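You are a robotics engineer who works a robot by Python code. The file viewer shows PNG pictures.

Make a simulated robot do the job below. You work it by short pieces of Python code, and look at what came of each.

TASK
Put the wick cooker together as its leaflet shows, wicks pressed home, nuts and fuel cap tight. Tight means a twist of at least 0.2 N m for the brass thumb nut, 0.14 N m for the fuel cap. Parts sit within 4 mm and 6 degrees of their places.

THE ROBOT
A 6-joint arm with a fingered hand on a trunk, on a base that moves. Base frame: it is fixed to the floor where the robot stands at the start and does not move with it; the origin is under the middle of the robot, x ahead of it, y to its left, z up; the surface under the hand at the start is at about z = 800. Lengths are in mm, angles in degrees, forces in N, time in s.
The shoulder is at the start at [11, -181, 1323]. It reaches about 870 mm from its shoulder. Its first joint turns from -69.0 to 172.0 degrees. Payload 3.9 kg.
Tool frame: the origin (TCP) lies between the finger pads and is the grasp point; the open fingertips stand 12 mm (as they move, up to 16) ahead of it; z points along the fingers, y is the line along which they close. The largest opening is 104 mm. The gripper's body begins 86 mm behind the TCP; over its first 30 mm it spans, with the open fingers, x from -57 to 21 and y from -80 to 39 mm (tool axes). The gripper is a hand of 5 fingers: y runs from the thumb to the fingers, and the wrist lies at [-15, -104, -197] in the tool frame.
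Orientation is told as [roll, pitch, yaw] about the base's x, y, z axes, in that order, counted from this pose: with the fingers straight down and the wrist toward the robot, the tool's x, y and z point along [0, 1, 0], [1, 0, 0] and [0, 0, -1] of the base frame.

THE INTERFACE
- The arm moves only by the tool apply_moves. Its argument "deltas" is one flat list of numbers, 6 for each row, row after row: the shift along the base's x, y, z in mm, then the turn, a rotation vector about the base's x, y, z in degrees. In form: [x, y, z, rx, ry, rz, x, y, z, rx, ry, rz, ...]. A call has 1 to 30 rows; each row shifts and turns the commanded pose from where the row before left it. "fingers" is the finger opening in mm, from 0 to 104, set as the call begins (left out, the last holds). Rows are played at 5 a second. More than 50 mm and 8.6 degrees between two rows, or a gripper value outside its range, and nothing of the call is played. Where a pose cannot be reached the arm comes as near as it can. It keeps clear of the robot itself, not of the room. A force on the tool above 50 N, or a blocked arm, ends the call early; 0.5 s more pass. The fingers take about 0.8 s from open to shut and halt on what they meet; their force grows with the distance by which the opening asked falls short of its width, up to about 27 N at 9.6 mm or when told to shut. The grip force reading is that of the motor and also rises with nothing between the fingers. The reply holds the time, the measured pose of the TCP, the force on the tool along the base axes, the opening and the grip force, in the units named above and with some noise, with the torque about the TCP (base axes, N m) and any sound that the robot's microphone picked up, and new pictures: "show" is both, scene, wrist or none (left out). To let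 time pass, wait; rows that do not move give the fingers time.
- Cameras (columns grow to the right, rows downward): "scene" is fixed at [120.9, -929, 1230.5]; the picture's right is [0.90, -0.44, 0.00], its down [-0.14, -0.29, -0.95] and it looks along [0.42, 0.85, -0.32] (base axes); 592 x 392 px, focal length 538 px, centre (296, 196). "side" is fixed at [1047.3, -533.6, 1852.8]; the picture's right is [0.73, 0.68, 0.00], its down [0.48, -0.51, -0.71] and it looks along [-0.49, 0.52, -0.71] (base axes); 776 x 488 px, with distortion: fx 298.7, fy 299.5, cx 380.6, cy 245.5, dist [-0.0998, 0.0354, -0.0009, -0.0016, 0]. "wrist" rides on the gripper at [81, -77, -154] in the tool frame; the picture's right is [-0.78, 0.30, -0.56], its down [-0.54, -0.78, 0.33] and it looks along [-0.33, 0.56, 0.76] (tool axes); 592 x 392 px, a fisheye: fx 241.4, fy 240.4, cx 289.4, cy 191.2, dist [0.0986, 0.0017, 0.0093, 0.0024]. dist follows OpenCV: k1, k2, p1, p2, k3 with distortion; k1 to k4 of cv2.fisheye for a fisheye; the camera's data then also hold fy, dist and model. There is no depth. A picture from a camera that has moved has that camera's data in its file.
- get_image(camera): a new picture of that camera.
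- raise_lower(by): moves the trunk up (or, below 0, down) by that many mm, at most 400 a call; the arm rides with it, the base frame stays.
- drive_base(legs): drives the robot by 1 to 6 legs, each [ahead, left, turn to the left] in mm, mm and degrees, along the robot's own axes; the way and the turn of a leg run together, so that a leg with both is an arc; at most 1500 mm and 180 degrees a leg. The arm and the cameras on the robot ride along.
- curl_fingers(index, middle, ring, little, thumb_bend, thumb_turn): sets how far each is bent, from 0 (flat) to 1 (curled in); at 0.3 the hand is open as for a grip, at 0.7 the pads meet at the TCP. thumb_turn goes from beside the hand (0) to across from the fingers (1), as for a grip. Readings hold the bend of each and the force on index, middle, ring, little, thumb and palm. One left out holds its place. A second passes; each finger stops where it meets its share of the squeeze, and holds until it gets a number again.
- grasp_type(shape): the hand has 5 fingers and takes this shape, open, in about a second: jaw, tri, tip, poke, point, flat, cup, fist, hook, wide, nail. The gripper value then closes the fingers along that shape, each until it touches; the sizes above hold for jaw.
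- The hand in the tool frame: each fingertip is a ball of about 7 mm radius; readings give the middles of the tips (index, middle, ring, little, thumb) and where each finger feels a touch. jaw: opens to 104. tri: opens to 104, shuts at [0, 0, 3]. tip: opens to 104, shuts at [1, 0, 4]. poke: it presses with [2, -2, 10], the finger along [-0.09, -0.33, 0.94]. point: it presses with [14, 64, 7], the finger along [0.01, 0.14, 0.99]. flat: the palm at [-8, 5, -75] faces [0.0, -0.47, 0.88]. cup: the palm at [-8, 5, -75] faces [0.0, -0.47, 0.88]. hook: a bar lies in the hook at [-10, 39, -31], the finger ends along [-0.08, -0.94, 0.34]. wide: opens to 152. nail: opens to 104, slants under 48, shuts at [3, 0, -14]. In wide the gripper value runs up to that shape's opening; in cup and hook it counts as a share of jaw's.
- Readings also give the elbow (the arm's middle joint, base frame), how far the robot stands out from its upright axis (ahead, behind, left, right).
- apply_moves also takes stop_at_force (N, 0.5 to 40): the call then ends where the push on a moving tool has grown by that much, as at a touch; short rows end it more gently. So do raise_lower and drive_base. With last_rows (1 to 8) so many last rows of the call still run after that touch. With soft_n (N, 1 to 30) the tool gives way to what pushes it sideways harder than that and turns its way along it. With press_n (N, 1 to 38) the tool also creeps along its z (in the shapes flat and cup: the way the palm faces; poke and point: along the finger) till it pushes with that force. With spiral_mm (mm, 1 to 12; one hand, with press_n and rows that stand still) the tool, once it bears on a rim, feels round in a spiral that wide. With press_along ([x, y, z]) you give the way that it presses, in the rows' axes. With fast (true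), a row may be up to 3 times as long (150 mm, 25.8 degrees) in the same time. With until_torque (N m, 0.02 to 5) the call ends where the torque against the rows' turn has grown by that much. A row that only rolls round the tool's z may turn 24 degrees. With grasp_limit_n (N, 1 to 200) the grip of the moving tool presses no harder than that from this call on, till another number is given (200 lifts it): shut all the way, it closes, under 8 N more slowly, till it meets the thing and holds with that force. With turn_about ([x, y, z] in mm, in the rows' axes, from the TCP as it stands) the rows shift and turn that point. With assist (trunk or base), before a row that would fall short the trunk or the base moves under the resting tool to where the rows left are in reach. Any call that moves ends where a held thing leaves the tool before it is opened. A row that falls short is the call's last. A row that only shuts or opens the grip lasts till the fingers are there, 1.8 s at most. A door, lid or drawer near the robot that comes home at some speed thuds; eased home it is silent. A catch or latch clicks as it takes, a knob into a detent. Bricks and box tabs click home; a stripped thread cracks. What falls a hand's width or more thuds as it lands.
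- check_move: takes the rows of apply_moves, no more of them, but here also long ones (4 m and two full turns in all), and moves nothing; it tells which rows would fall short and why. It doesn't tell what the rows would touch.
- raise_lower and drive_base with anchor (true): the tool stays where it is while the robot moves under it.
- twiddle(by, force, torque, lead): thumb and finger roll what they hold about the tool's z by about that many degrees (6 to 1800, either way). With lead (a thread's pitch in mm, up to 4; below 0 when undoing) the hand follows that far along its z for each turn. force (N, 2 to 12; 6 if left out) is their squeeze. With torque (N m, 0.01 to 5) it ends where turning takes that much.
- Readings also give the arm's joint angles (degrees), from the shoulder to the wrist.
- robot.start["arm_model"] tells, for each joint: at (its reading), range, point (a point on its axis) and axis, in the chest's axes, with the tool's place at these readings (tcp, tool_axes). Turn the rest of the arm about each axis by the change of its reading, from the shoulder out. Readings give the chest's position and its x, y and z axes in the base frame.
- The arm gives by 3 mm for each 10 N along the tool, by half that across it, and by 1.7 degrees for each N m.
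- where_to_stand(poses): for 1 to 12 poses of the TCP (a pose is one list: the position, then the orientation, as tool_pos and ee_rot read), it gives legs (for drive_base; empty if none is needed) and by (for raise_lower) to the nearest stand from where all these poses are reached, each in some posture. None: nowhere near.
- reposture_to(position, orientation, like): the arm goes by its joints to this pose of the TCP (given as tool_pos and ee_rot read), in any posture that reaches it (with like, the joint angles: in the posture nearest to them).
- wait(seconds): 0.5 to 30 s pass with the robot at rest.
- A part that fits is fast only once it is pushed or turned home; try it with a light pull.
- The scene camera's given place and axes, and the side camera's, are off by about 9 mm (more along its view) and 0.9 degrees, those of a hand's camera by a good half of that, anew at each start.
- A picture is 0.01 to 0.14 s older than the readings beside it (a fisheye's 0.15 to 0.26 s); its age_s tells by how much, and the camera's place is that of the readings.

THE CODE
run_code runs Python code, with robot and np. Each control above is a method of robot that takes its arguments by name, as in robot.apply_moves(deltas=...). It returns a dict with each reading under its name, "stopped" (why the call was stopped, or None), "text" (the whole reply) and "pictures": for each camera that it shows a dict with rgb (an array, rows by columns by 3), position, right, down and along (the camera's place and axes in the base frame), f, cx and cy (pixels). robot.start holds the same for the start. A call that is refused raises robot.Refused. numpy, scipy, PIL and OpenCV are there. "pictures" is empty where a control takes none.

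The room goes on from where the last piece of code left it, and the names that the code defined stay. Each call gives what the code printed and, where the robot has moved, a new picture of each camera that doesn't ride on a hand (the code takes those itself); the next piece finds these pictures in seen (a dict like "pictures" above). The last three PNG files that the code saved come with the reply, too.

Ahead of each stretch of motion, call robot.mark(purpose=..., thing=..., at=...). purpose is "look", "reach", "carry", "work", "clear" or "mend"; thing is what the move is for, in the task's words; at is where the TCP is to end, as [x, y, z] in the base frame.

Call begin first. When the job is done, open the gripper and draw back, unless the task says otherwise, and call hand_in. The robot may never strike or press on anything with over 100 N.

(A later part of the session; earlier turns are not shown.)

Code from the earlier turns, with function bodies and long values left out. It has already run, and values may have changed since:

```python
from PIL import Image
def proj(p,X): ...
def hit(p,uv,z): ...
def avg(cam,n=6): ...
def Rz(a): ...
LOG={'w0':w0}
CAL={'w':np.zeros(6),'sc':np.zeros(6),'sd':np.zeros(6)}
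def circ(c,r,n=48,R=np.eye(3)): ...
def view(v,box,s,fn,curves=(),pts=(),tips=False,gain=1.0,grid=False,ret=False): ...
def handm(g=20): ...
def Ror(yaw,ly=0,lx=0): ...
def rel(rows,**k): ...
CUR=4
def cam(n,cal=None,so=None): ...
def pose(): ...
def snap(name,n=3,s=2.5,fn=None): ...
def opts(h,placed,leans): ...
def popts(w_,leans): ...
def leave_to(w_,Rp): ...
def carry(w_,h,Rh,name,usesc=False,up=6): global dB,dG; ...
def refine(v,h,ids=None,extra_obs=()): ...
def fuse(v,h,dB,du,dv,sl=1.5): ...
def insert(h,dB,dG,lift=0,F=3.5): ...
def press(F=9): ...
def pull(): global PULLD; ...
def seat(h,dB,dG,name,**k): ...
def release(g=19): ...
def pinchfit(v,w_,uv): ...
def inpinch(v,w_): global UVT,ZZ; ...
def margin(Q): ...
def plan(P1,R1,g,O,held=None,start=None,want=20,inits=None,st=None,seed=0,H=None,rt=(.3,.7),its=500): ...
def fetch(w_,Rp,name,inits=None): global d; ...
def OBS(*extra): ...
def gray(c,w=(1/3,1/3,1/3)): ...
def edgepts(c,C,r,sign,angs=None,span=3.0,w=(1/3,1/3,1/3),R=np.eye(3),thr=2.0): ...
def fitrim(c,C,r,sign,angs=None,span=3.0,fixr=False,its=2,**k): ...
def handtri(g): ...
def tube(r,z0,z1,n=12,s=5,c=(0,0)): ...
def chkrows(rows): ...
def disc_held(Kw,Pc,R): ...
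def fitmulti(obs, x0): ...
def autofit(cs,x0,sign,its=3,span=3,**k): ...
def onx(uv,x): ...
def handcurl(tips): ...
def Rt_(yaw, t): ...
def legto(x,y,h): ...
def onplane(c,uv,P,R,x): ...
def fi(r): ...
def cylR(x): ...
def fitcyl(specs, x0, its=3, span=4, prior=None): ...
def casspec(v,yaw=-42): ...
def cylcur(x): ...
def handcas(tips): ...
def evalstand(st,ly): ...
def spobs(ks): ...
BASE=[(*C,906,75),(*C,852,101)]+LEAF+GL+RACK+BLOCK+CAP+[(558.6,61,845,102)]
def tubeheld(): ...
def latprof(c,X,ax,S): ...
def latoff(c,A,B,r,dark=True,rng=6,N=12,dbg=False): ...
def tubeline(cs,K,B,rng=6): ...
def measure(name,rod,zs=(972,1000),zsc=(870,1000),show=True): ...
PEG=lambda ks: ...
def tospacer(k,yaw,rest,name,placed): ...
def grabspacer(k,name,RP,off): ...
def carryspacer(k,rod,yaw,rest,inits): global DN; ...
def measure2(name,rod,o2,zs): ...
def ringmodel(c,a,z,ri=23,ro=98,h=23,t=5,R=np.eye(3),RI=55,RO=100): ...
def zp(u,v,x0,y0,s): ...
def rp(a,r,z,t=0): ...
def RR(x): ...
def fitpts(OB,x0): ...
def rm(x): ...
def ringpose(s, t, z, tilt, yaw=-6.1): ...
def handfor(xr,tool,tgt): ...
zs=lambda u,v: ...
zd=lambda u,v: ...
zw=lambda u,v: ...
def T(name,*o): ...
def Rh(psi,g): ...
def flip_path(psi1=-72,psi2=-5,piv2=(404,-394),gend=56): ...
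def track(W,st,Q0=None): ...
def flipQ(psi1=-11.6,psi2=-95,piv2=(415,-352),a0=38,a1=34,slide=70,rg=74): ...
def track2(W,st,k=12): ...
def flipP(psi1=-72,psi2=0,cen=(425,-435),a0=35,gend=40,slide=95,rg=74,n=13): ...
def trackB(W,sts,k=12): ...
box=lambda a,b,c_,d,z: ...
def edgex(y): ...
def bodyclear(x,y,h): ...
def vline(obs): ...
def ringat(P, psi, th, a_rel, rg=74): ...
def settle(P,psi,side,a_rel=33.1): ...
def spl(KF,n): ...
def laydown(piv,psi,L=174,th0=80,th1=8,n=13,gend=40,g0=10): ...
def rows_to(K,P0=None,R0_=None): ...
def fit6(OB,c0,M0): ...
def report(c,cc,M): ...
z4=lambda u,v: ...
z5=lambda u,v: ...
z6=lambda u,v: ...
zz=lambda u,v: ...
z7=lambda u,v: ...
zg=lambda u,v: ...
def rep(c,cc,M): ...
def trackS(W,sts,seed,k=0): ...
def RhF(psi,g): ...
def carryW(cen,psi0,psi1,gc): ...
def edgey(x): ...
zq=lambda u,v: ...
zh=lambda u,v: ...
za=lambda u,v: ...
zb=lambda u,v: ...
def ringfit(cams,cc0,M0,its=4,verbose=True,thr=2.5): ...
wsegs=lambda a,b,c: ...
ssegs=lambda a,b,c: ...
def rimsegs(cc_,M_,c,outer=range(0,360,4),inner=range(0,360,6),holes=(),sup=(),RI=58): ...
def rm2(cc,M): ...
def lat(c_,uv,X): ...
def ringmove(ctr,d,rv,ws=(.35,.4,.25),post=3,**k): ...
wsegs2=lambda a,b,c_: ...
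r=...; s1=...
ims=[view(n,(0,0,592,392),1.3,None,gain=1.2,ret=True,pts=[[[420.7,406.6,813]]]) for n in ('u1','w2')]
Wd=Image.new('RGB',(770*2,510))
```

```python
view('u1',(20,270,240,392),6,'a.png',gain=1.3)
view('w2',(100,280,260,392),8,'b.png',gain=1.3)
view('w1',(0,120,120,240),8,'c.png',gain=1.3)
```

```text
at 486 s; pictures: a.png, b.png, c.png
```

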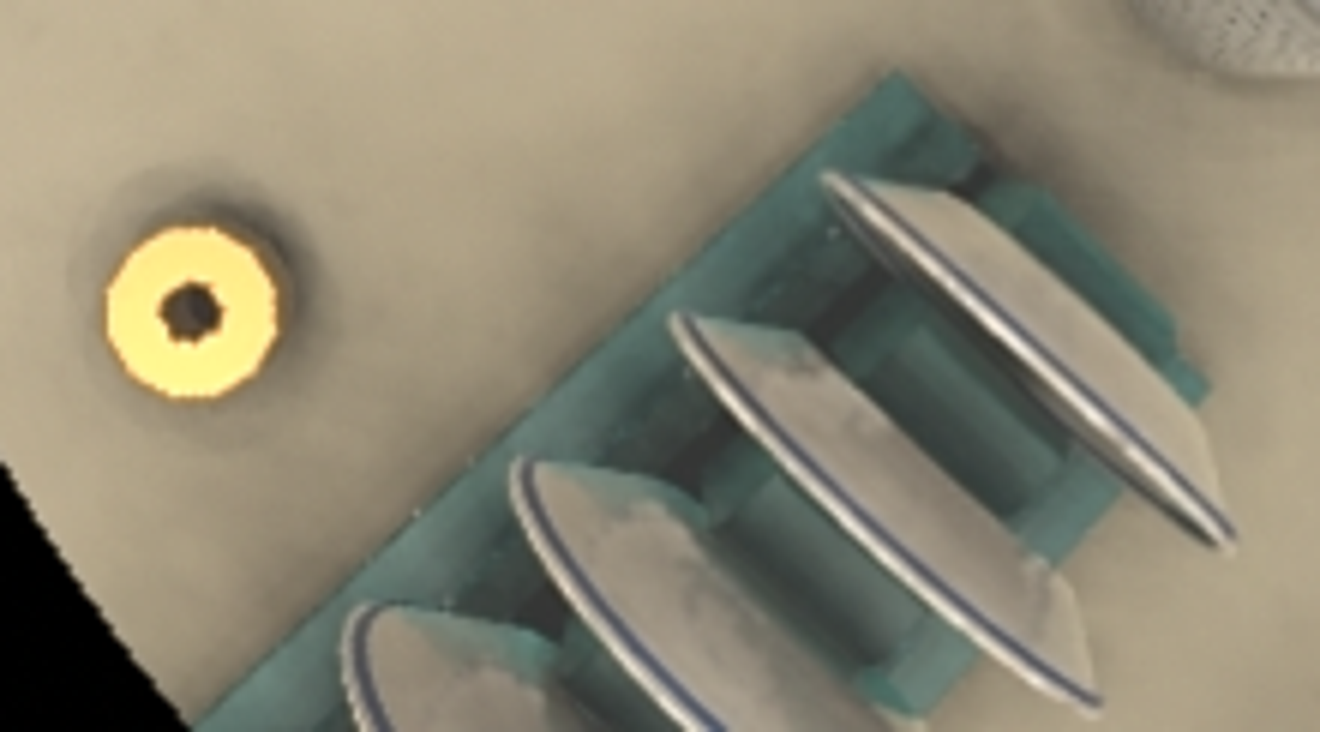

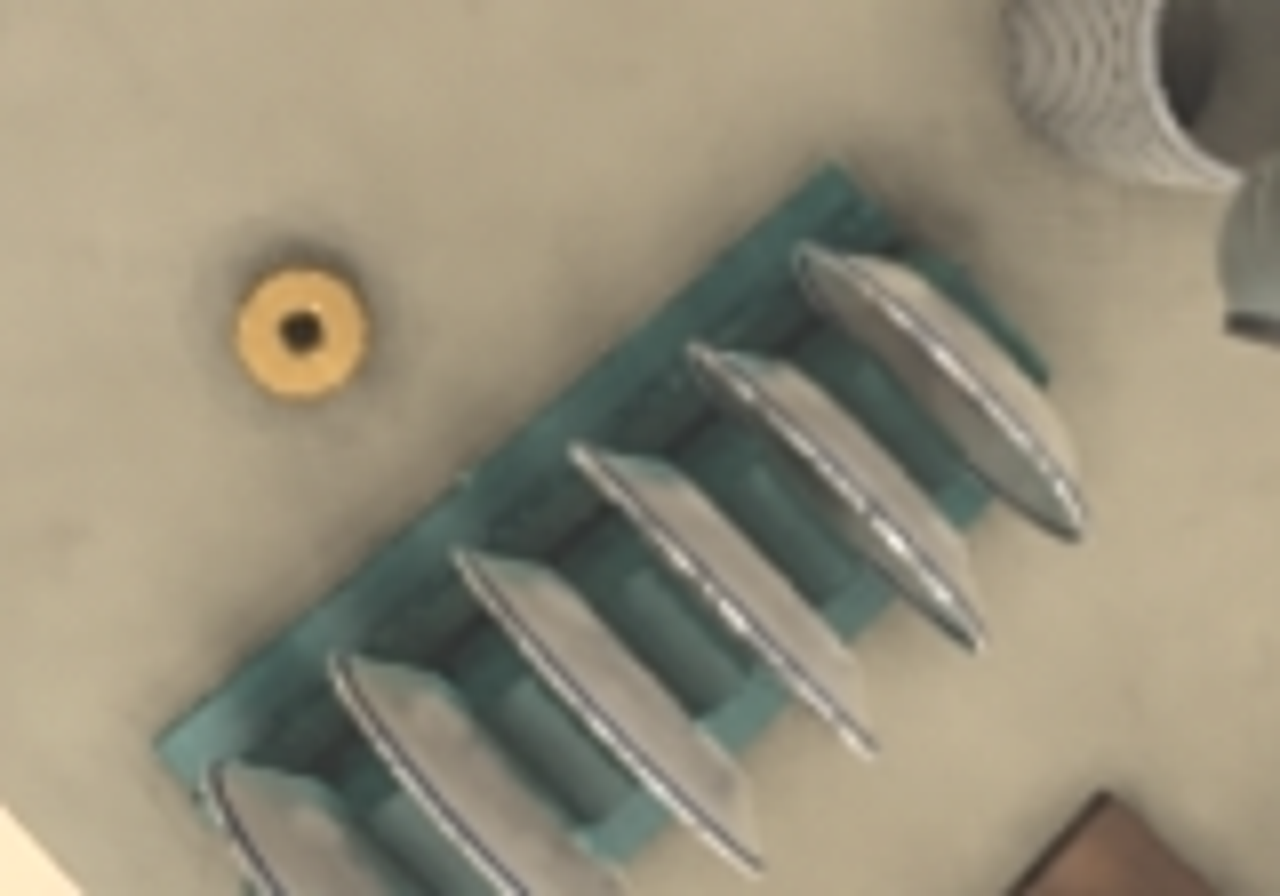

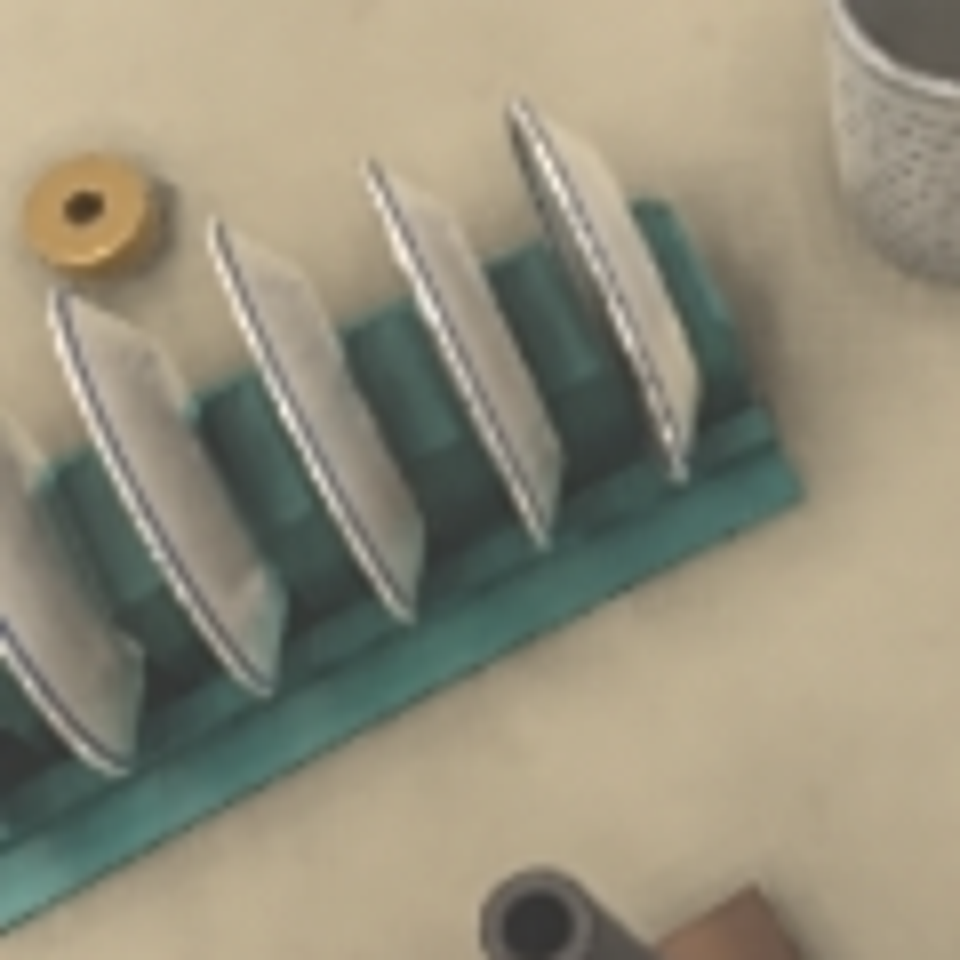

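```python
print(BASE); print(CAL); print(CUR)
p=snap('i0',fn='a.png',s=2)
sc=avg('scene',4); sd=avg('side',4)
Image.fromarray(sc['rgb']).resize((1184,784),Image.BICUBIC).save('b.png'); Image.fromarray(sd['rgb']).resize((1552,976),Image.BICUBIC).save('c.png')
```

```text
[(np.float64(427.4288909253904), np.float64(-140.88572823919884), 906, 75), (np.float64(427.4288909253904), np.float64(-140.88572823919884), 852, 101), (np.float64(738.5719247197766), np.float64(137.57288320238118), np.float64(967.4943863031568), 56), (np.float64(732.4780659210585), np.float64(68.02398790278662), np.float64(967.4943863031568), 56), (np.float64(726.3842071223404), np.float64(-1.5249073968079712), np.float64(967.4943863031568), 56), (np.float64(720.2903483236224), np.float64(-71.07380269640254), np.float64(967.4943863031568), 56), (np.float64(714.1964895249043), np.float64(-140.62269799599713), np.float64(967.4943863031568), 56), (np.float64(708.1026307261862), np.float64(-210.17159329559175), np.float64(967.4943863031568), 56), (np.float64(775.4936170870228), np.float64(133.79446755014231), np.float64(1032.7265095236992), 56), (np.float64(769.3678413955697), np.float64(63.99582940226805), np.float64(1032.7265095236992), 56), (np.float64(763.2420657041165), np.float64(-5.802808745606252), np.float64(1032.7265095236992), 56), (np.float64(757.1162900126633), np.float64(-75.60144689348047), np.float64(1032.7265095236992), 56), (np.float64(750.9905143212101), np.float64(-145.4000850413548), np.float64(1032.7265095236992), 56), (np.float64(744.864738629757), np.float64(-215.19872318922907), np.float64(1032.7265095236992), 56), (np.float64(812.4153094542689), np.float64(130.01605189790345), np.float64(1097.9586327442416), 56), (np.float64(806.2576168700807), np.float64(59.96767090174948), np.float64(1097.9586327442416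), 56), (np.float64(800.0999242858925), np.float64(-10.080710094404505), np.float64(1097.9586327442416), 56), (np.float64(793.9422317017043), np.float64(-80.12909109055849), np.float64(1097.9586327442416), 56), (np.float64(787.784539117516), np.float64(-150.1774720867125), np.float64(1097.9586327442416), 56), (np.float64(781.6268465333278), np.float64(-220.22585308286648), np.float64(1097.9586327442416), 56), (np.float64(849.3370018215152), np.float64(126.23763624566462), np.float64(1163.1907559647839), 56), (np.float64(843.1473923445918), np.float64(55.939512401230935), np.float64(1163.1907559647839), 56), (np.float64(836.9577828676685), np.float64(-14.358611443202786), np.float64(1163.1907559647839), 56), (np.float64(830.7681733907452), np.float64(-84.65673528763642), np.float64(1163.1907559647839), 56), (np.float64(824.5785639138218), np.float64(-154.95485913207014), np.float64(1163.1907559647839), 56), (np.float64(818.3889544368984), np.float64(-225.25298297650383), np.float64(1163.1907559647839), 56), (618, 423, 880, 27), (693, 316, 880, 27), (597, 212, 880, 27), (560, -250, 880, 27), (545, -335, 880, 27), (np.float64(350.0), np.float64(305.0), 902, 45), (np.float64(385.0), np.float64(312.5), 902, 45), (np.float64(420.0), np.float64(320.0), 902, 45), (np.float64(455.0), np.float64(327.5), 902, 45), (np.float64(490.0), np.float64(335.0), 902, 45), (325, 48, 832, 25), (325, 85, 832, 25), (325, 125, 832, 25), (325, 165, 832, 25), (350, 48, 832, 25), (350, 85, 832, 25), (350, 125, 832, 25), (350, 165, 832, 25), (375, 48, 832, 25), (375, 85, 832, 25), (375, 125, 832, 25), (375, 165, 832, 25), (400, 48, 832, 25), (400, 85, 832, 25), (400, 125, 832, 25), (400, 165, 832, 25), (425, 48, 832, 25), (425, 85, 832, 25), (425, 125, 832, 25), (425, 165, 832, 25), (299, -129, 882,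 24), (325, -132, 856, 22), (558.6, 61, 845, 102)]
{'w': array([-1.5,  4.8,  3.4,  0.4,  0.1, -0.5]), 'sc': array([-15. ,  -9.1, -12.4,  -0. ,   0.4,   0.1]), 'sd': array([ 1.1, -1.6,  9.9, -0.2,  0.5, -0.1])}
11
at 486 s; pictures: a.png, b.png, c.png
```

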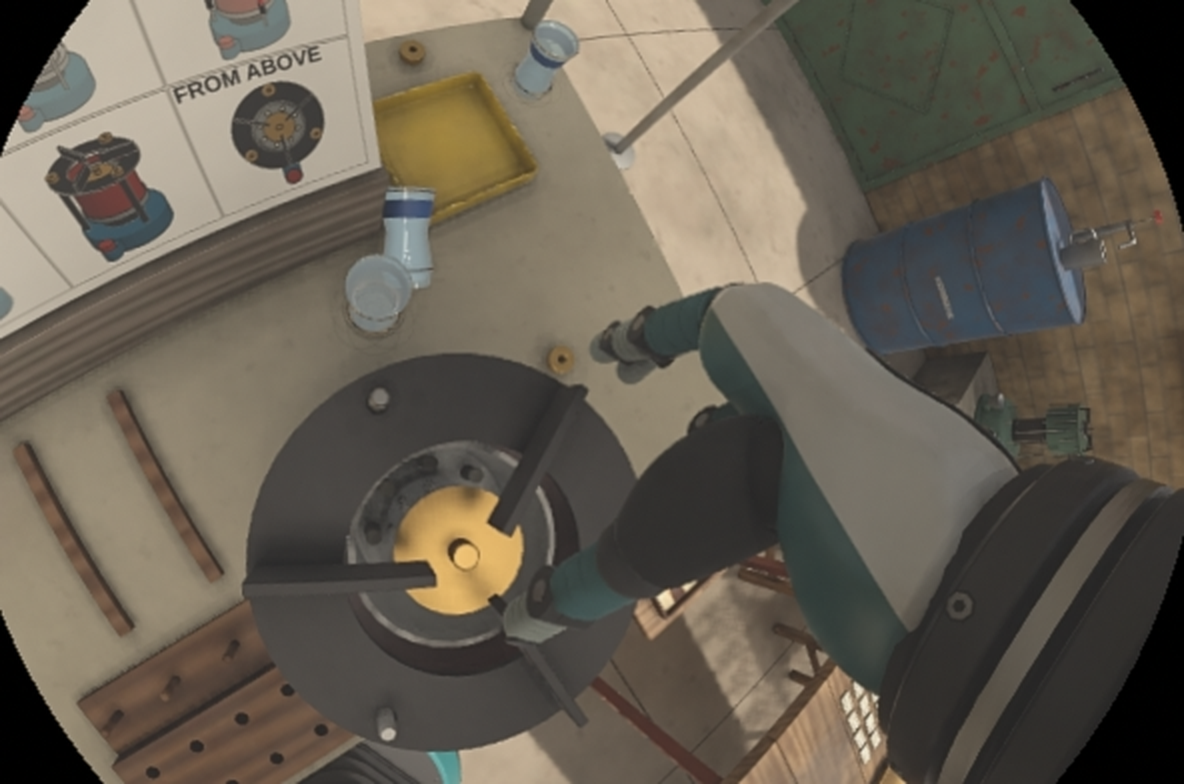

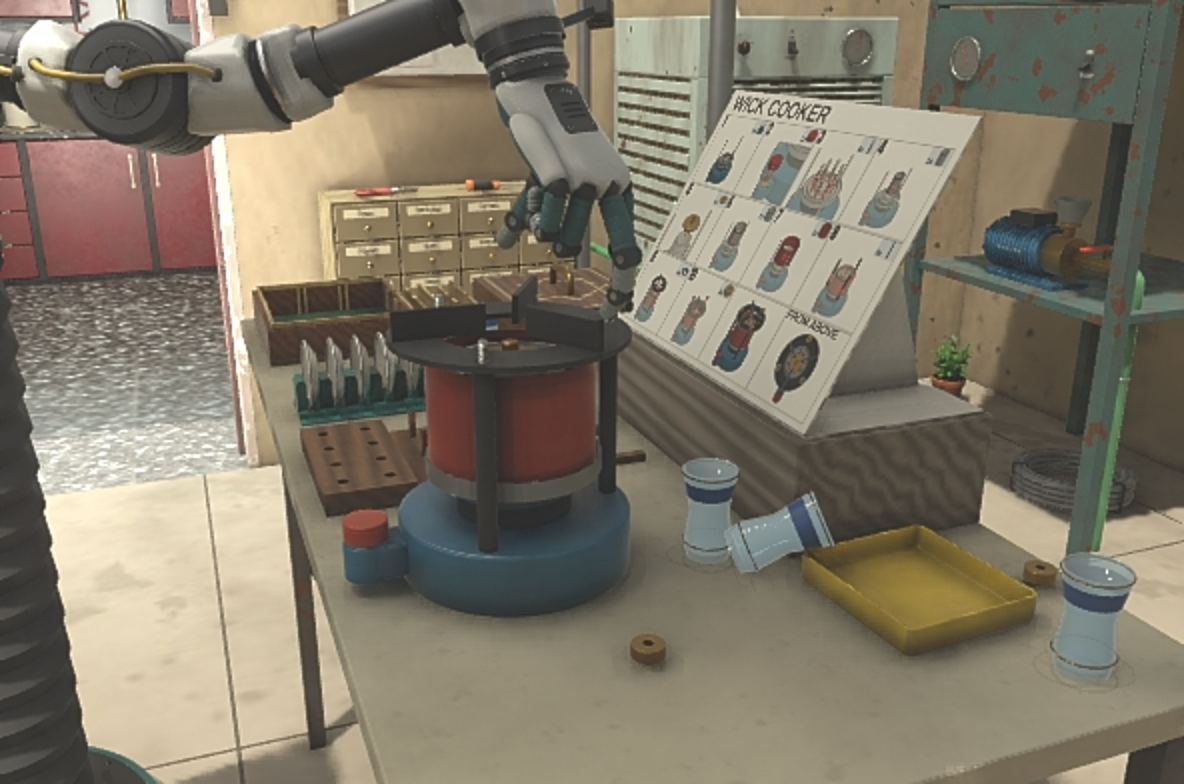

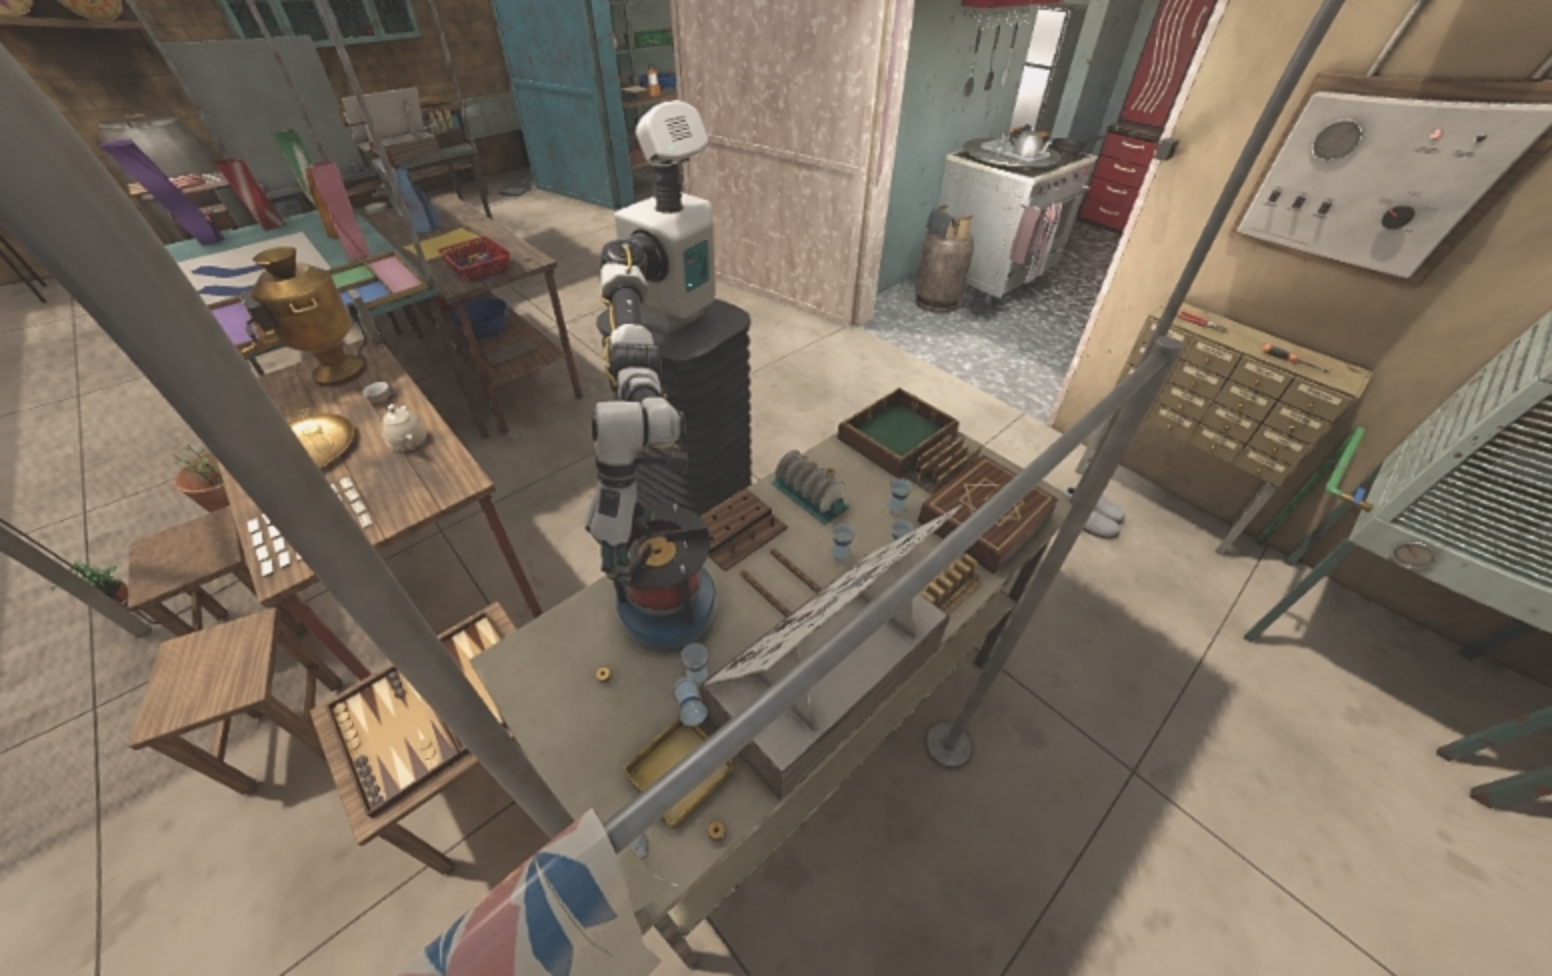

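```python
n3=np.array([420.7,406.6,813])
for k in LOG:
    try:
        c=cam(k); uv=proj(c,n3)[0]; d=np.linalg.norm(c['position']-n3)
        if 5<uv[0]<587 and 5<uv[1]<387: print(k,uv.round(0),int(d),np.round(c['position']).astype(int),end=' | ')
    except Exception as e: pass
view('u1',(20,270,190,392),6,'a.png',pts=[n3])
view('w2',(100,280,250,392),8,'b.png',pts=[n3])
S3=avg('side',8)
view(S3,(370,200,470,280),12,'c.png',pts=[n3])
```

```text
w1 [ 10. 146.] 554 [ 458   88 1266] | w1b [ 11. 146.] 556 [ 458   87 1267] | w2 [138. 321.] 457 [ 460  457 1267] | w3 [282. 365.] 286 [ 473  567 1045] | w4 [334. 381.] 224 [470 563 966] | w5 [334. 381.] 224 [471 564 966] | k1 [63. 24.] 362 [ 250  173 1032] | k3 [65. 46.] 385 [ 249  172 1065] | m1 [154.  65.] 331 [ 245  243 1041] | m2 [159.  40.] 307 [ 245  242 1003] | n1 [218.  45.] 385 [ 224  158 1031] | n2 [226.  29.] 370 [ 224  157 1003] | q1 [314.  96.] 364 [235 129 960] | u1 [ 51. 321.] 290 [ 500  375 1091] | u1b [ 51. 321.] 290 [ 500  375 1091] | u2 [ 19. 334.] 225 [ 502  374 1021] | z11 [130.  15.] 330 [ 281  243 1063] |
at 486 s; pictures: a.png, b.png, c.png
```

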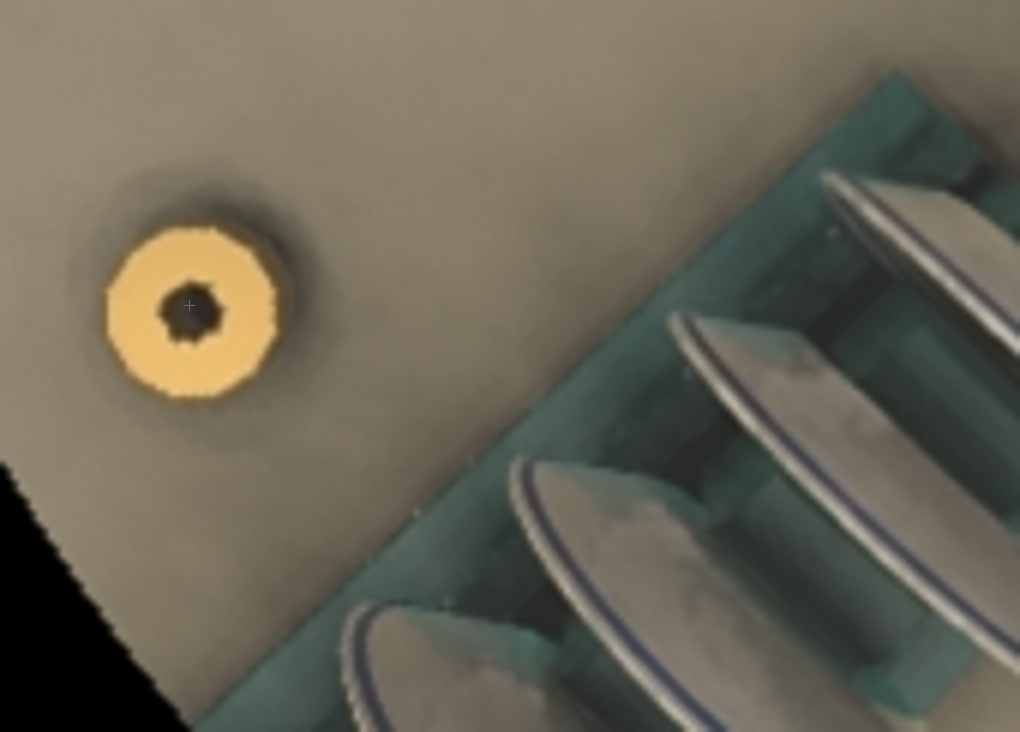

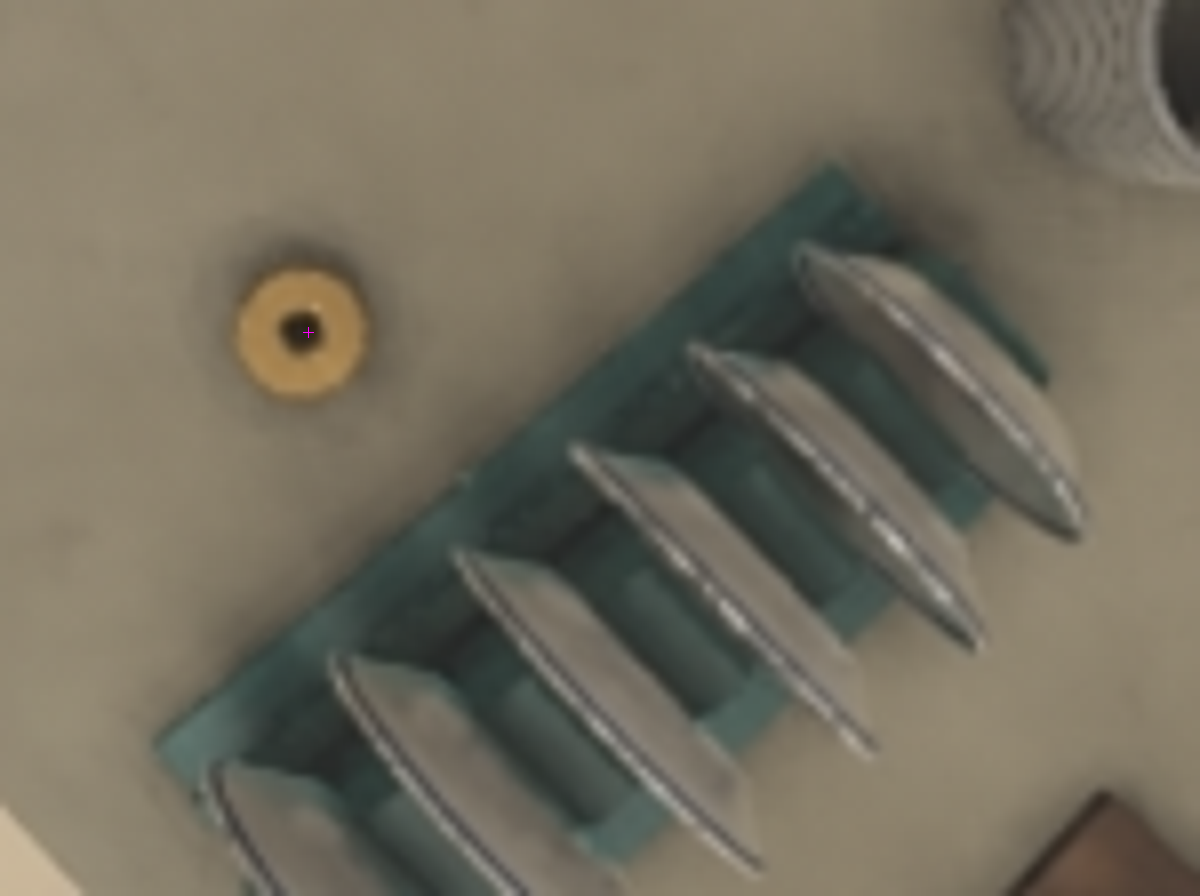

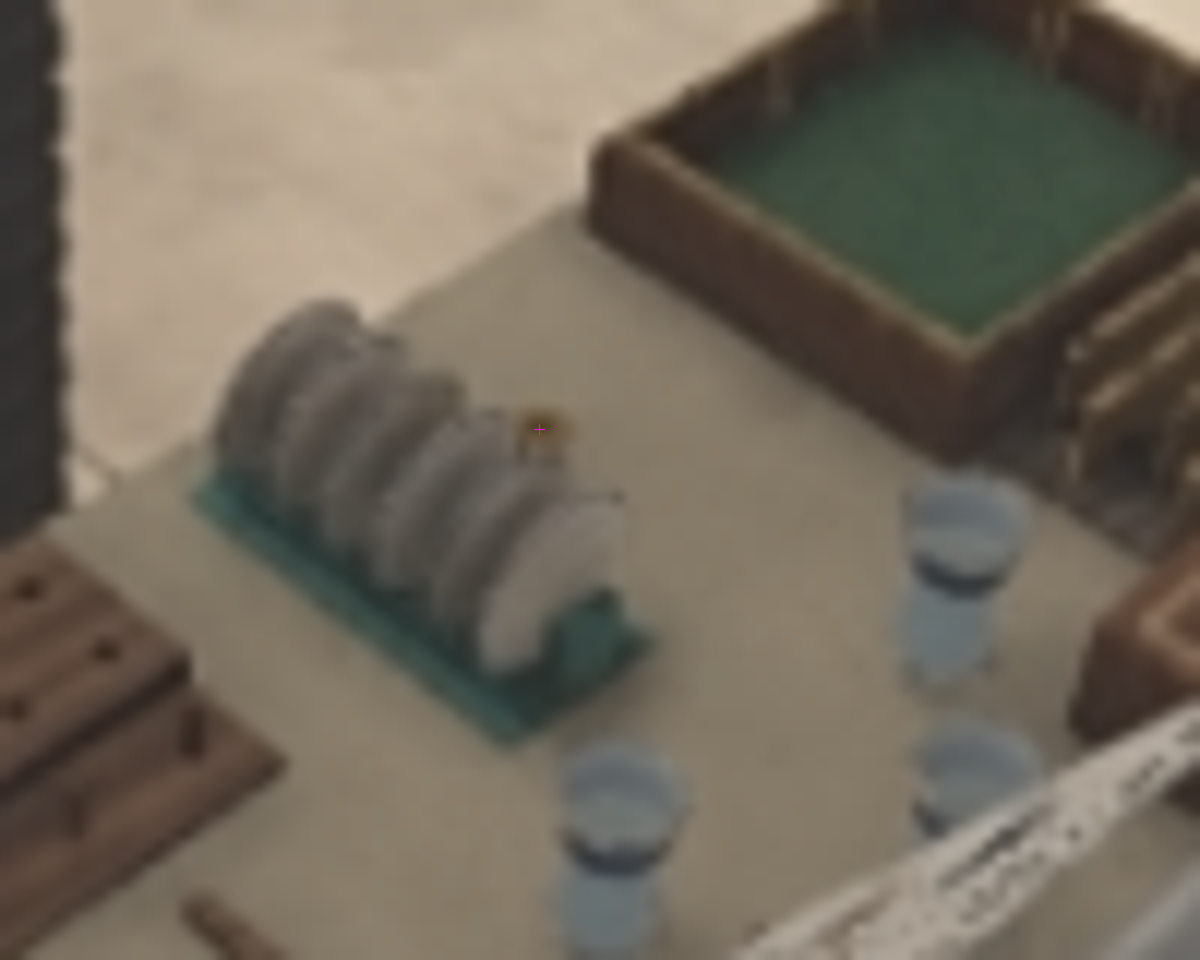

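```python
cu,cw=cam('u1'),cam('w2')
for a,b in zip([(828,178),(680,315),(522,460),(365,607)],[(803,245),(695,345),(575,447),(457,552)]):
    T('near',(cu,zp(*a,20,270,6)),(cw,zp(*b,100,280,8)))
for b in [(803,245),(695,345),(575,447),(457,552),(338,657),(215,765),(1078,538),(975,648),(877,752),(760,872)]:
    print(hit(cw,zp(*b,100,280,8),855).round(1))
for b in [(832,163),(155,745)]: print('base',hit(cw,zp(*b,100,280,8),808).round(1))
T('corner',(cu,zp(897,70,20,270,6)),(cw,zp(832,163,100,280,8)))
cs=cam(S3)
for b in [(195,497),(512,740),(655,638)]: print('side base',hit(cs,zp(*b,370,200,12),806).round(1))
for b in [(590,230),(960,460)]: print('tray',hit(cs,zp(*b,370,200,12),801).round(1))
for k in ['w2','w3','w4','u1','u2']:
    print(k)
view('w3',(150,230,450,392),4,'a.png',pts=[n3])
view('w2',(0,150,400,392),3,'b.png',pts=[n3])
view('m1',(60,0,300,160),5,'c.png',pts=[n3])
```

```text
near [504.4 347.8 826.8] [[0.2, -0.8], [-0.1, 0.4]]
near [473.5 351.6 833.8] [[0.0, -0.7], [-0.0, 0.4]]
near [442.2 354.9 833.9] [[-0.1, -0.7], [0.1, 0.4]]
near [412.  357.8 834.8] [[-0.1, -0.4], [0.1, 0.2]]
[502.1 355.2 855. ]
[473.2 357.2 855. ]
[443.4 360.4 855. ]
[414.4 362.7 855. ]
[385.9 365.  855. ]
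[357.1 367.3 855. ]
[496.7 268.2 855. ]
[465.8 270.5 855. ]
[437.5 272.5 855. ]
[405.3 275.  855. ]
base [524.7 351.7 808. ]
base [340.5 368.4 808. ]
corner [527.7 347.3 788.4] [[-0.1, 0.2], [0.1, -0.1]]
side base [337.1 281.6 806. ]
side base [518.8 265.9 806. ]
side base [526.5 348.5 806. ]
tray [347.8 537.8 801. ]
tray [556.4 526.5 801. ]
w2
w3
w4
u1
u2
at 486 s; pictures: a.png, b.png, c.png
```

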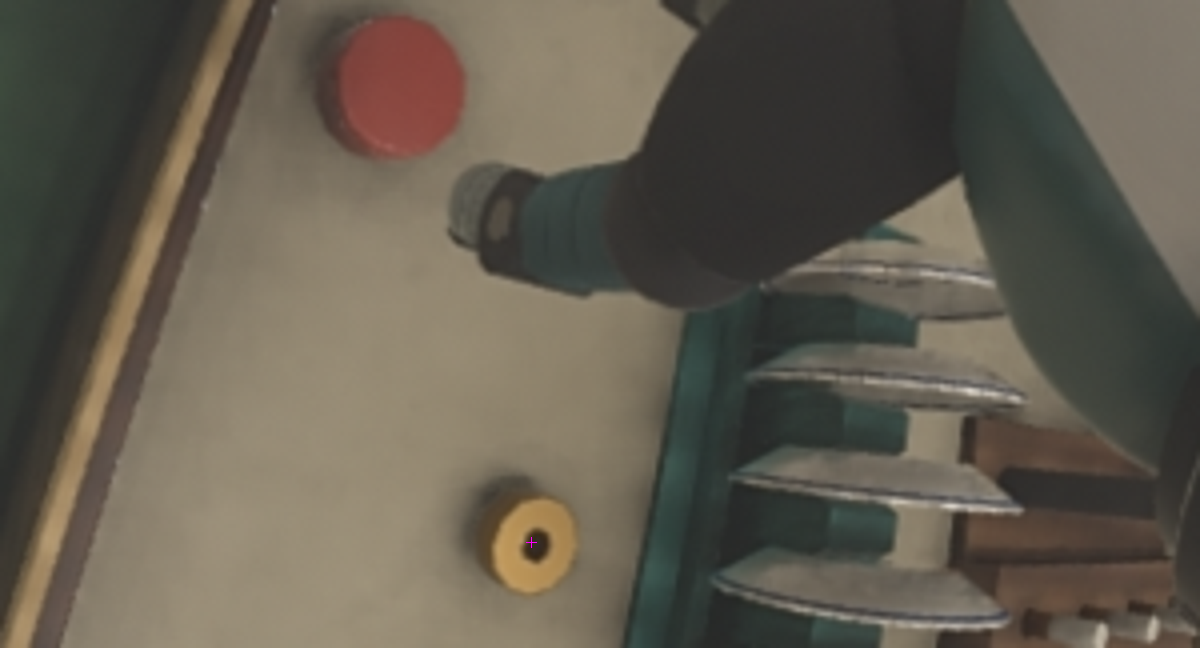

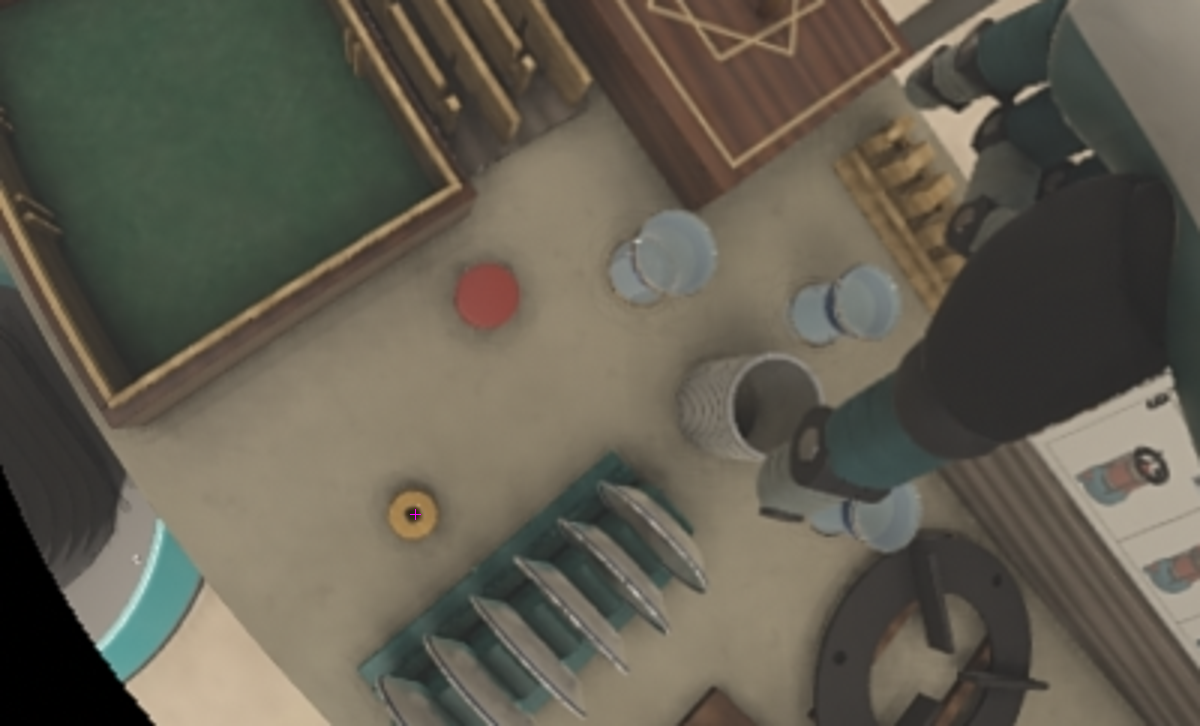

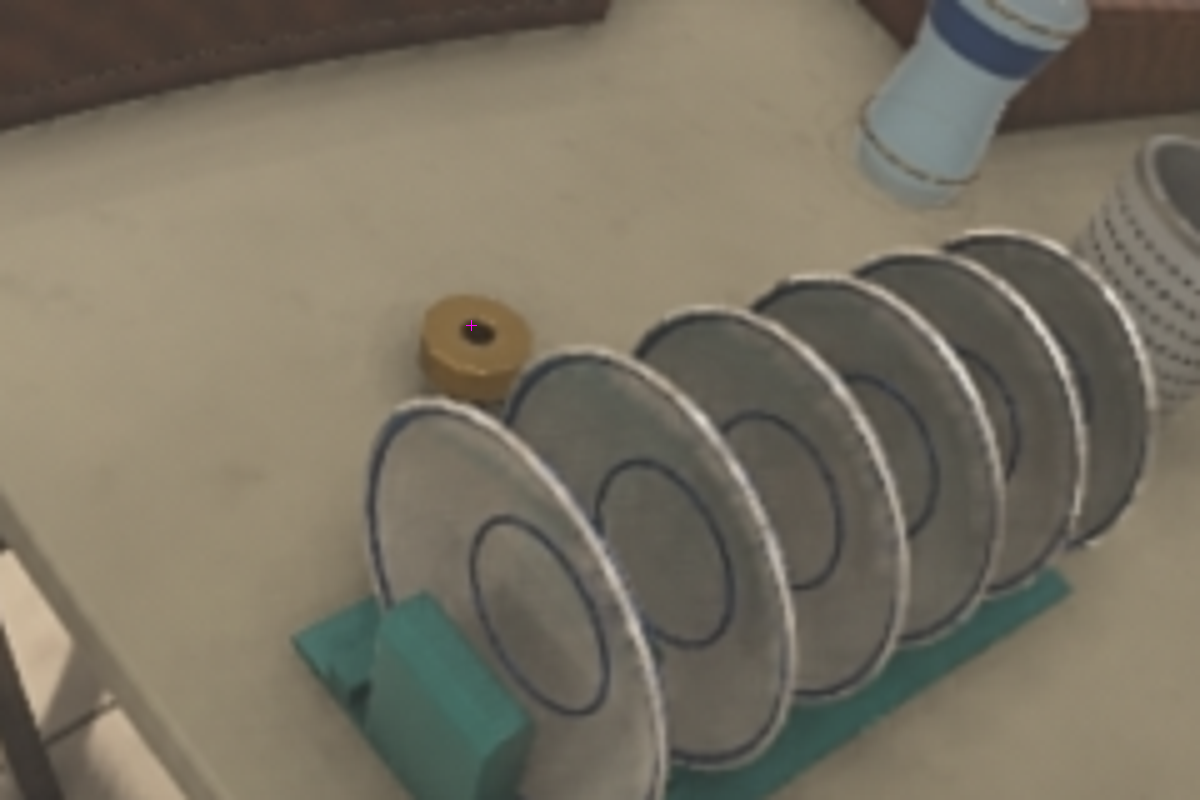

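```python
S4=avg('scene',8); P,R=pose(); cs4=cam(S4)
def spheres(c,P,R,H):
    out=[]
    for h in H:
        X=P+R@h[:3]; n=X-c['position']; n/=np.linalg.norm(n); a=np.cross(n,[0,0,1.]); a/=np.linalg.norm(a)
        out.append(circ(X,h[3],16,R=np.c_[a,np.cross(n,a),n]))
    return out
def silh(v,P,R,H,box,s,gain=1.3):
    import cv2
    c=cam(v); im=np.array(view(v,box,s,None,ret=True,gain=gain)); m=np.zeros(im.shape[:2],np.uint8)
    for k in spheres(c,P,R,H):
        uv=proj(c,k); cv2.fillPoly(m,[np.round((uv+.5-box[:2])*s-.5).astype(np.int32)],1)
    cs_,_=cv2.findContours(m,cv2.RETR_LIST,cv2.CHAIN_APPROX_NONE); cv2.drawContours(im,cs_,-1,(0,255,0),1); return im
Ht=handtri(102)
a=silh(S4,P,R,Ht,np.array((230,30,335,170)),7); b=np.array(view(S4,(230,30,335,170),7,None,ret=True,gain=1.3))
Image.fromarray(np.hstack([a,b])).save('a.png')
# saucer cloud
SA=[]
for i,(x,y) in enumerate([(502,354.5),(473,357),(443.4,360),(414.4,362.5),(385.9,365),(357.1,367.3)]):
    u=np.array([-0.085,-0.996,0]); c=np.array([x,y,850])+44.5*u
    for t in np.linspace(0,2*np.pi,60): SA.append(c+44.5*(np.cos(t)*u+np.sin(t)*np.array([0,0,1.])))
SA=np.array(SA)
def clearSA(P,R,H):
    X=H[:,:3]@R.T+P; u=np.array([-0.085,-0.996]); c=np.array([414.4,362.5])+44.5*u
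    s=(X[:,:2]-c)@u; d=np.hypot(s,X[:,2]-850)-44.5-H[:,3]; i=d.argmin(); return d[i],H[i]
for yw in range(-180,181,15):
    print(yw,[ (int(clearSA(np.array([420.7,406.6,813]),Ror(yw),handm(g))[0])) for g in (38,26)], clearSA(np.array([420.7,406.6,813]),Ror(yw),handm(38))[1].round())
```

```text
-180 [25, 25] [  5.  37. -46.  11.]
-165 [16, 17] [  5.  38. -42.  11.]
-150 [7, 9] [  5.  38. -42.  11.]
-135 [1, 3] [  5.  38. -42.  11.]
-120 [-2, 0] [  5.  38. -42.  11.]
-105 [-4, -1] [  5.  38. -42.  11.]
-90 [-3, 0] [  5.  38. -42.  11.]
-75 [-8, -8] [-46.  31. -54.  11.]
-60 [-14, -14] [-46.  31. -54.  11.]
-45 [-17, -17] [-46.  31. -54.  11.]
-30 [-17, -17] [-46.  31. -54.  11.]
-15 [-13, -13] [-46.  31. -54.  11.]
0 [-9, -9] [-46.   5. -48.  10.]
15 [-5, -5] [-46.   5. -48.  10.]
30 [0, 0] [-46.  -6. -60.   9.]
45 [1, 2] [  3. -44. -52.  13.]
60 [-5, -3] [  3. -44. -52.  13.]
75 [-9, -7] [  3. -44. -52.  13.]
90 [-10, -8] [  3. -44. -52.  13.]
105 [-8, -7] [  3. -44. -52.  13.]
120 [-4, -2] [  3. -44. -52.  13.]
135 [2, 3] [  3. -44. -52.  13.]
150 [11, 12] [  3. -44. -52.  13.]
165 [22, 22] [  3. -44. -52.  13.]
180 [25, 25] [  5.  37. -46.  11.]
at 486 s; pictures: a.png
```

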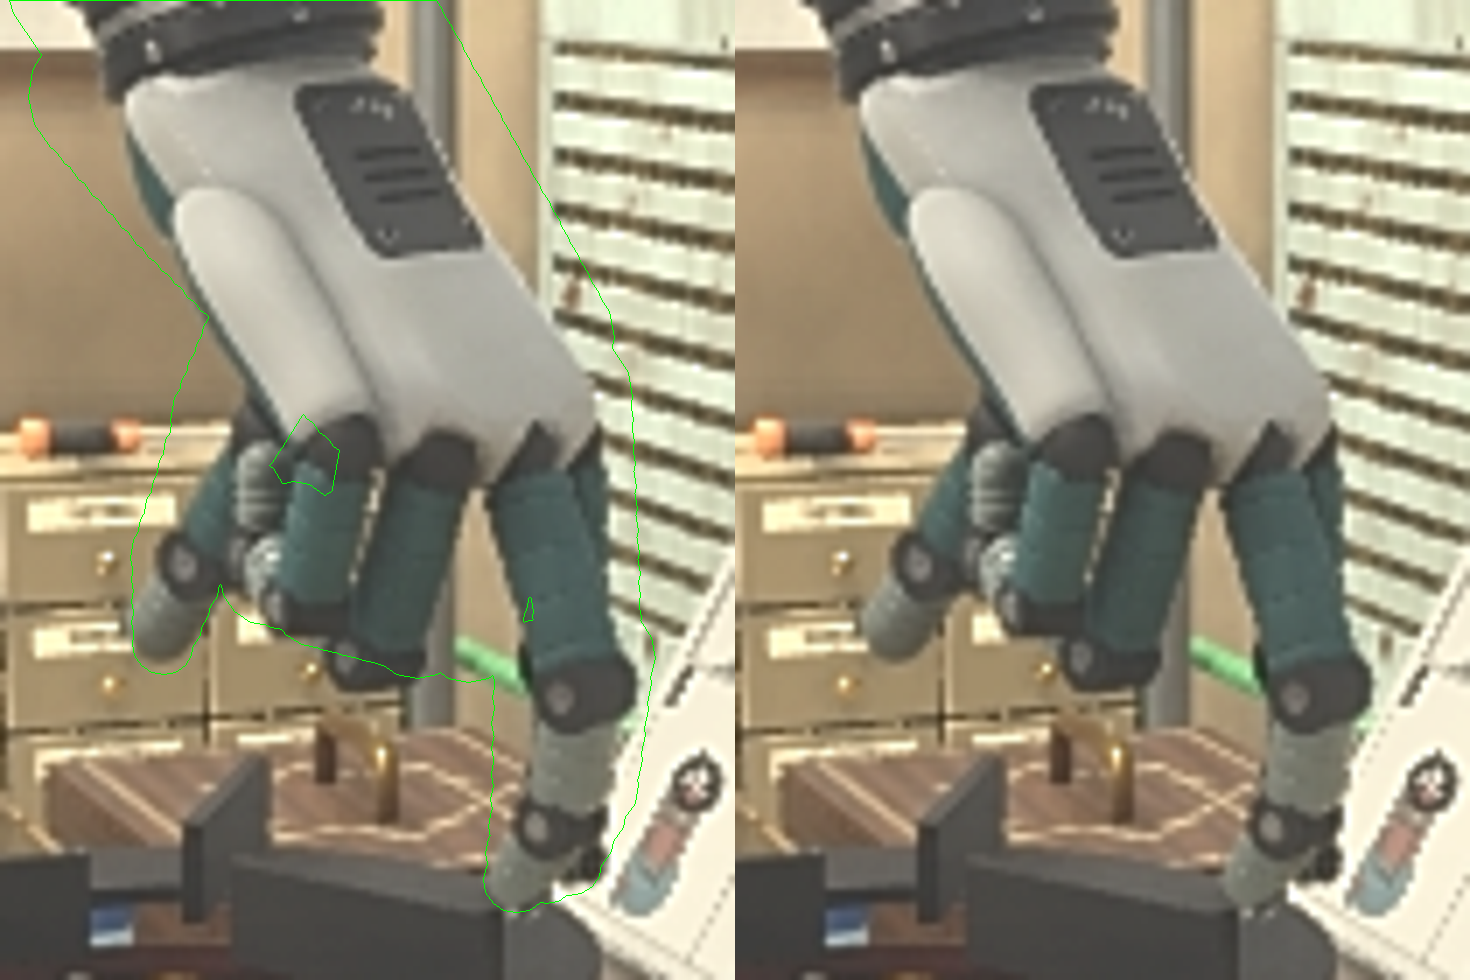

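```python
print([ (j['range']) for j in robot.start['arm_model']['joints']] if 'joints' in robot.start['arm_model'] else robot.start['arm_model'])
for ly in (0,5,-5,8,-8):
    print(ly,[int(clearSA(np.array([420.7,406.6,813]),Ror(yw,ly),handm(38))[0]) for yw in range(15,55,5)])
rC=np.array([392,-62,1024.]); rA=np.array([376.3,-210,1024.]); rB=np.array([512,-149.7,1024.])
sts=[(x,y,h,t) for x in (-110,-70,-30,10,50) for y in range(400,700,40) for h in (0,10,20,30,40) for t in (-60,-15,28) if bodyclear(x,y,h)>40]
print(len(sts))
import time; t0=time.time()
o1=trackB([(np.array([420.7,406.6,813]),Ror(35,5)),(np.array([420.7,406.6,960]),Ror(35,5))],sts,0)
yaws=list(range(-75,46,15))
o2=trackB([(rC,Ror(y)) for y in yaws],sts,4)
print(time.time()-t0)
m1=o1[:,:,7].min(0); m2=np.array([o2[i:i+4,:,7].min(0) for i in range(len(yaws)-3)])
sc_=np.minimum(m1,m2.max(0))
for i in np.argsort(-sc_)[:15]: print(sts[i],m1[i].round(),o2[:,i,7].round(),o1[0,i,:7].round())
```

```text
{'at': [20.09, 26.58, 0.0, 120.4, 25.63, -100.33, 13.12], 'range': [[-66.0, 170.0], [-23.0, 147.0], [0.0, 0.0], [2.0, 144.0], [-164.0, 164.0], [-115.0, 115.0], [-172.0, 172.0]], 'point': [[39.1, -107.7, 1.4], [39.1, -177.4, 1.6], [69.6, -222.1, -81.6], [169.0, -326.3, -265.6], [254.5, -315.7, -212.1], [400.6, -328.7, -54.6], [433.8, -328.9, -98.4]], 'axis': [[0.0, -1.0, 0.0029], [-0.9389, -0.001, -0.3441], [0.0, 0.0, 0.0], [-0.154, -0.8931, 0.4227], [0.6542, 0.2285, 0.721], [0.1815, -0.9728, 0.1435], [0.6051, -0.0046, -0.7962]], 'slides': [False, False, False, False, False, False, False], 'tcp': [505.8, -314.8, -251.5], 'tool_axes': [[-0.0008, 1.0, -0.0063], [1.0, 0.0008, 0.0041], [0.0041, -0.0063, -1.0]]}
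0 [-5, -3, -2, 0, 1, 3, 1, 0]
5 [-10, -9, -7, -6, -3, -1, -1, -3]
-5 [0, 0, 2, 5, 6, 7, 4, 1]
8 [-13, -12, -11, -9, -6, -4, -3, -5]
-8 [2, 3, 5, 7, 9, 8, 5, 2]
600
3.4864675998687744
(-110, 640, 0, -15) 21.0 [ 28.  30.  26.  24. -99. -99. -99. -99. -99.] [ 22.  11.   0.  76.  37. -72. -39.]
(-70, 640, 0, 28) 19.0 [ 29.  25.  21.  19.  18. -99. -99. -99. -99.] [ 15.  12.   0.  78.  39. -67. -41.]
(-110, 640, 0, 28) 20.0 [ 18.  31.  28.  26. -99. -99. -99. -99. -99.] [ 24.  10.   0.  66.  38. -65. -44.]
(-110, 640, 0, -60) 17.0 [ 32.  28.  25.  23.  16. -99. -99. -99. -99.] [ 22.  13.   0.  84.  37. -78. -34.]
(-70, 640, 0, -15) 20.0 [ 27.  22.  18.  16.  16. -99. -99. -99. -99.] [ 14.  13.   0.  87.  38. -73. -35.]
(-110, 600, 0, -60) 15.0 [ 31.  29.  24.  21.  20.  21. -99. -99. -99.] [ 22.   7.   0.  85.  31. -79. -32.]
(-110, 600, 0, -15) 15.0 [ 34.  30.  26.  23.  21.  22. -99. -99. -99.] [ 22.   6.   0.  78.  32. -72. -37.]
(-110, 600, 0, 28) 15.0 [ 35.  31.  28.  25.  23.  18. -99. -99. -99.] [ 22.   6.   0.  69.  33. -65. -41.]
(-70, 640, 0, -60) 17.0 [ 26.  21.  17.  14.  14.  18. -99. -99. -99.] [ 15.  15.   0.  94.  39. -79. -30.]
(-70, 600, 0, 28) 13.0 [ 29.  25.  20.  16.  15.  16. -99. -99. -99.] [ 14.   6.   0.  80.  33. -68. -39.]
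(-70, 600, 0, -15) 14.0 [ 27.  22.  17.  13.  12.  13.  18. -99. -99.] [ 14.   7.   0.  88.  32. -74. -34.]
(-70, 600, 0, -60) 13.0 [ 25.  20.  15.  11.   9.  11.  16. -99. -99.] [ 15.   8.   0.  96.  32. -81. -30.]
(-30, 680, 0, -15) 26.0 [ 20.  16.  12.  10.  12. -99. -99. -99. -99.] [  7.  21.   0.  93.  46. -72. -34.]
(-110, 560, 0, 28) 10.0 [ 35.  33.  28.  25.  22.  22.  24. -99. -99.] [ 22.   1.   0.  70.  27. -65. -39.]
(-110, 560, 0, -60) 10.0 [ 24.  28.  25.  21.  18.  18.  21. -99. -99.] [ 22.   1.   0.  86.  25. -79. -32.]
at 486 s; pictures: none, as the robot has not moved
```

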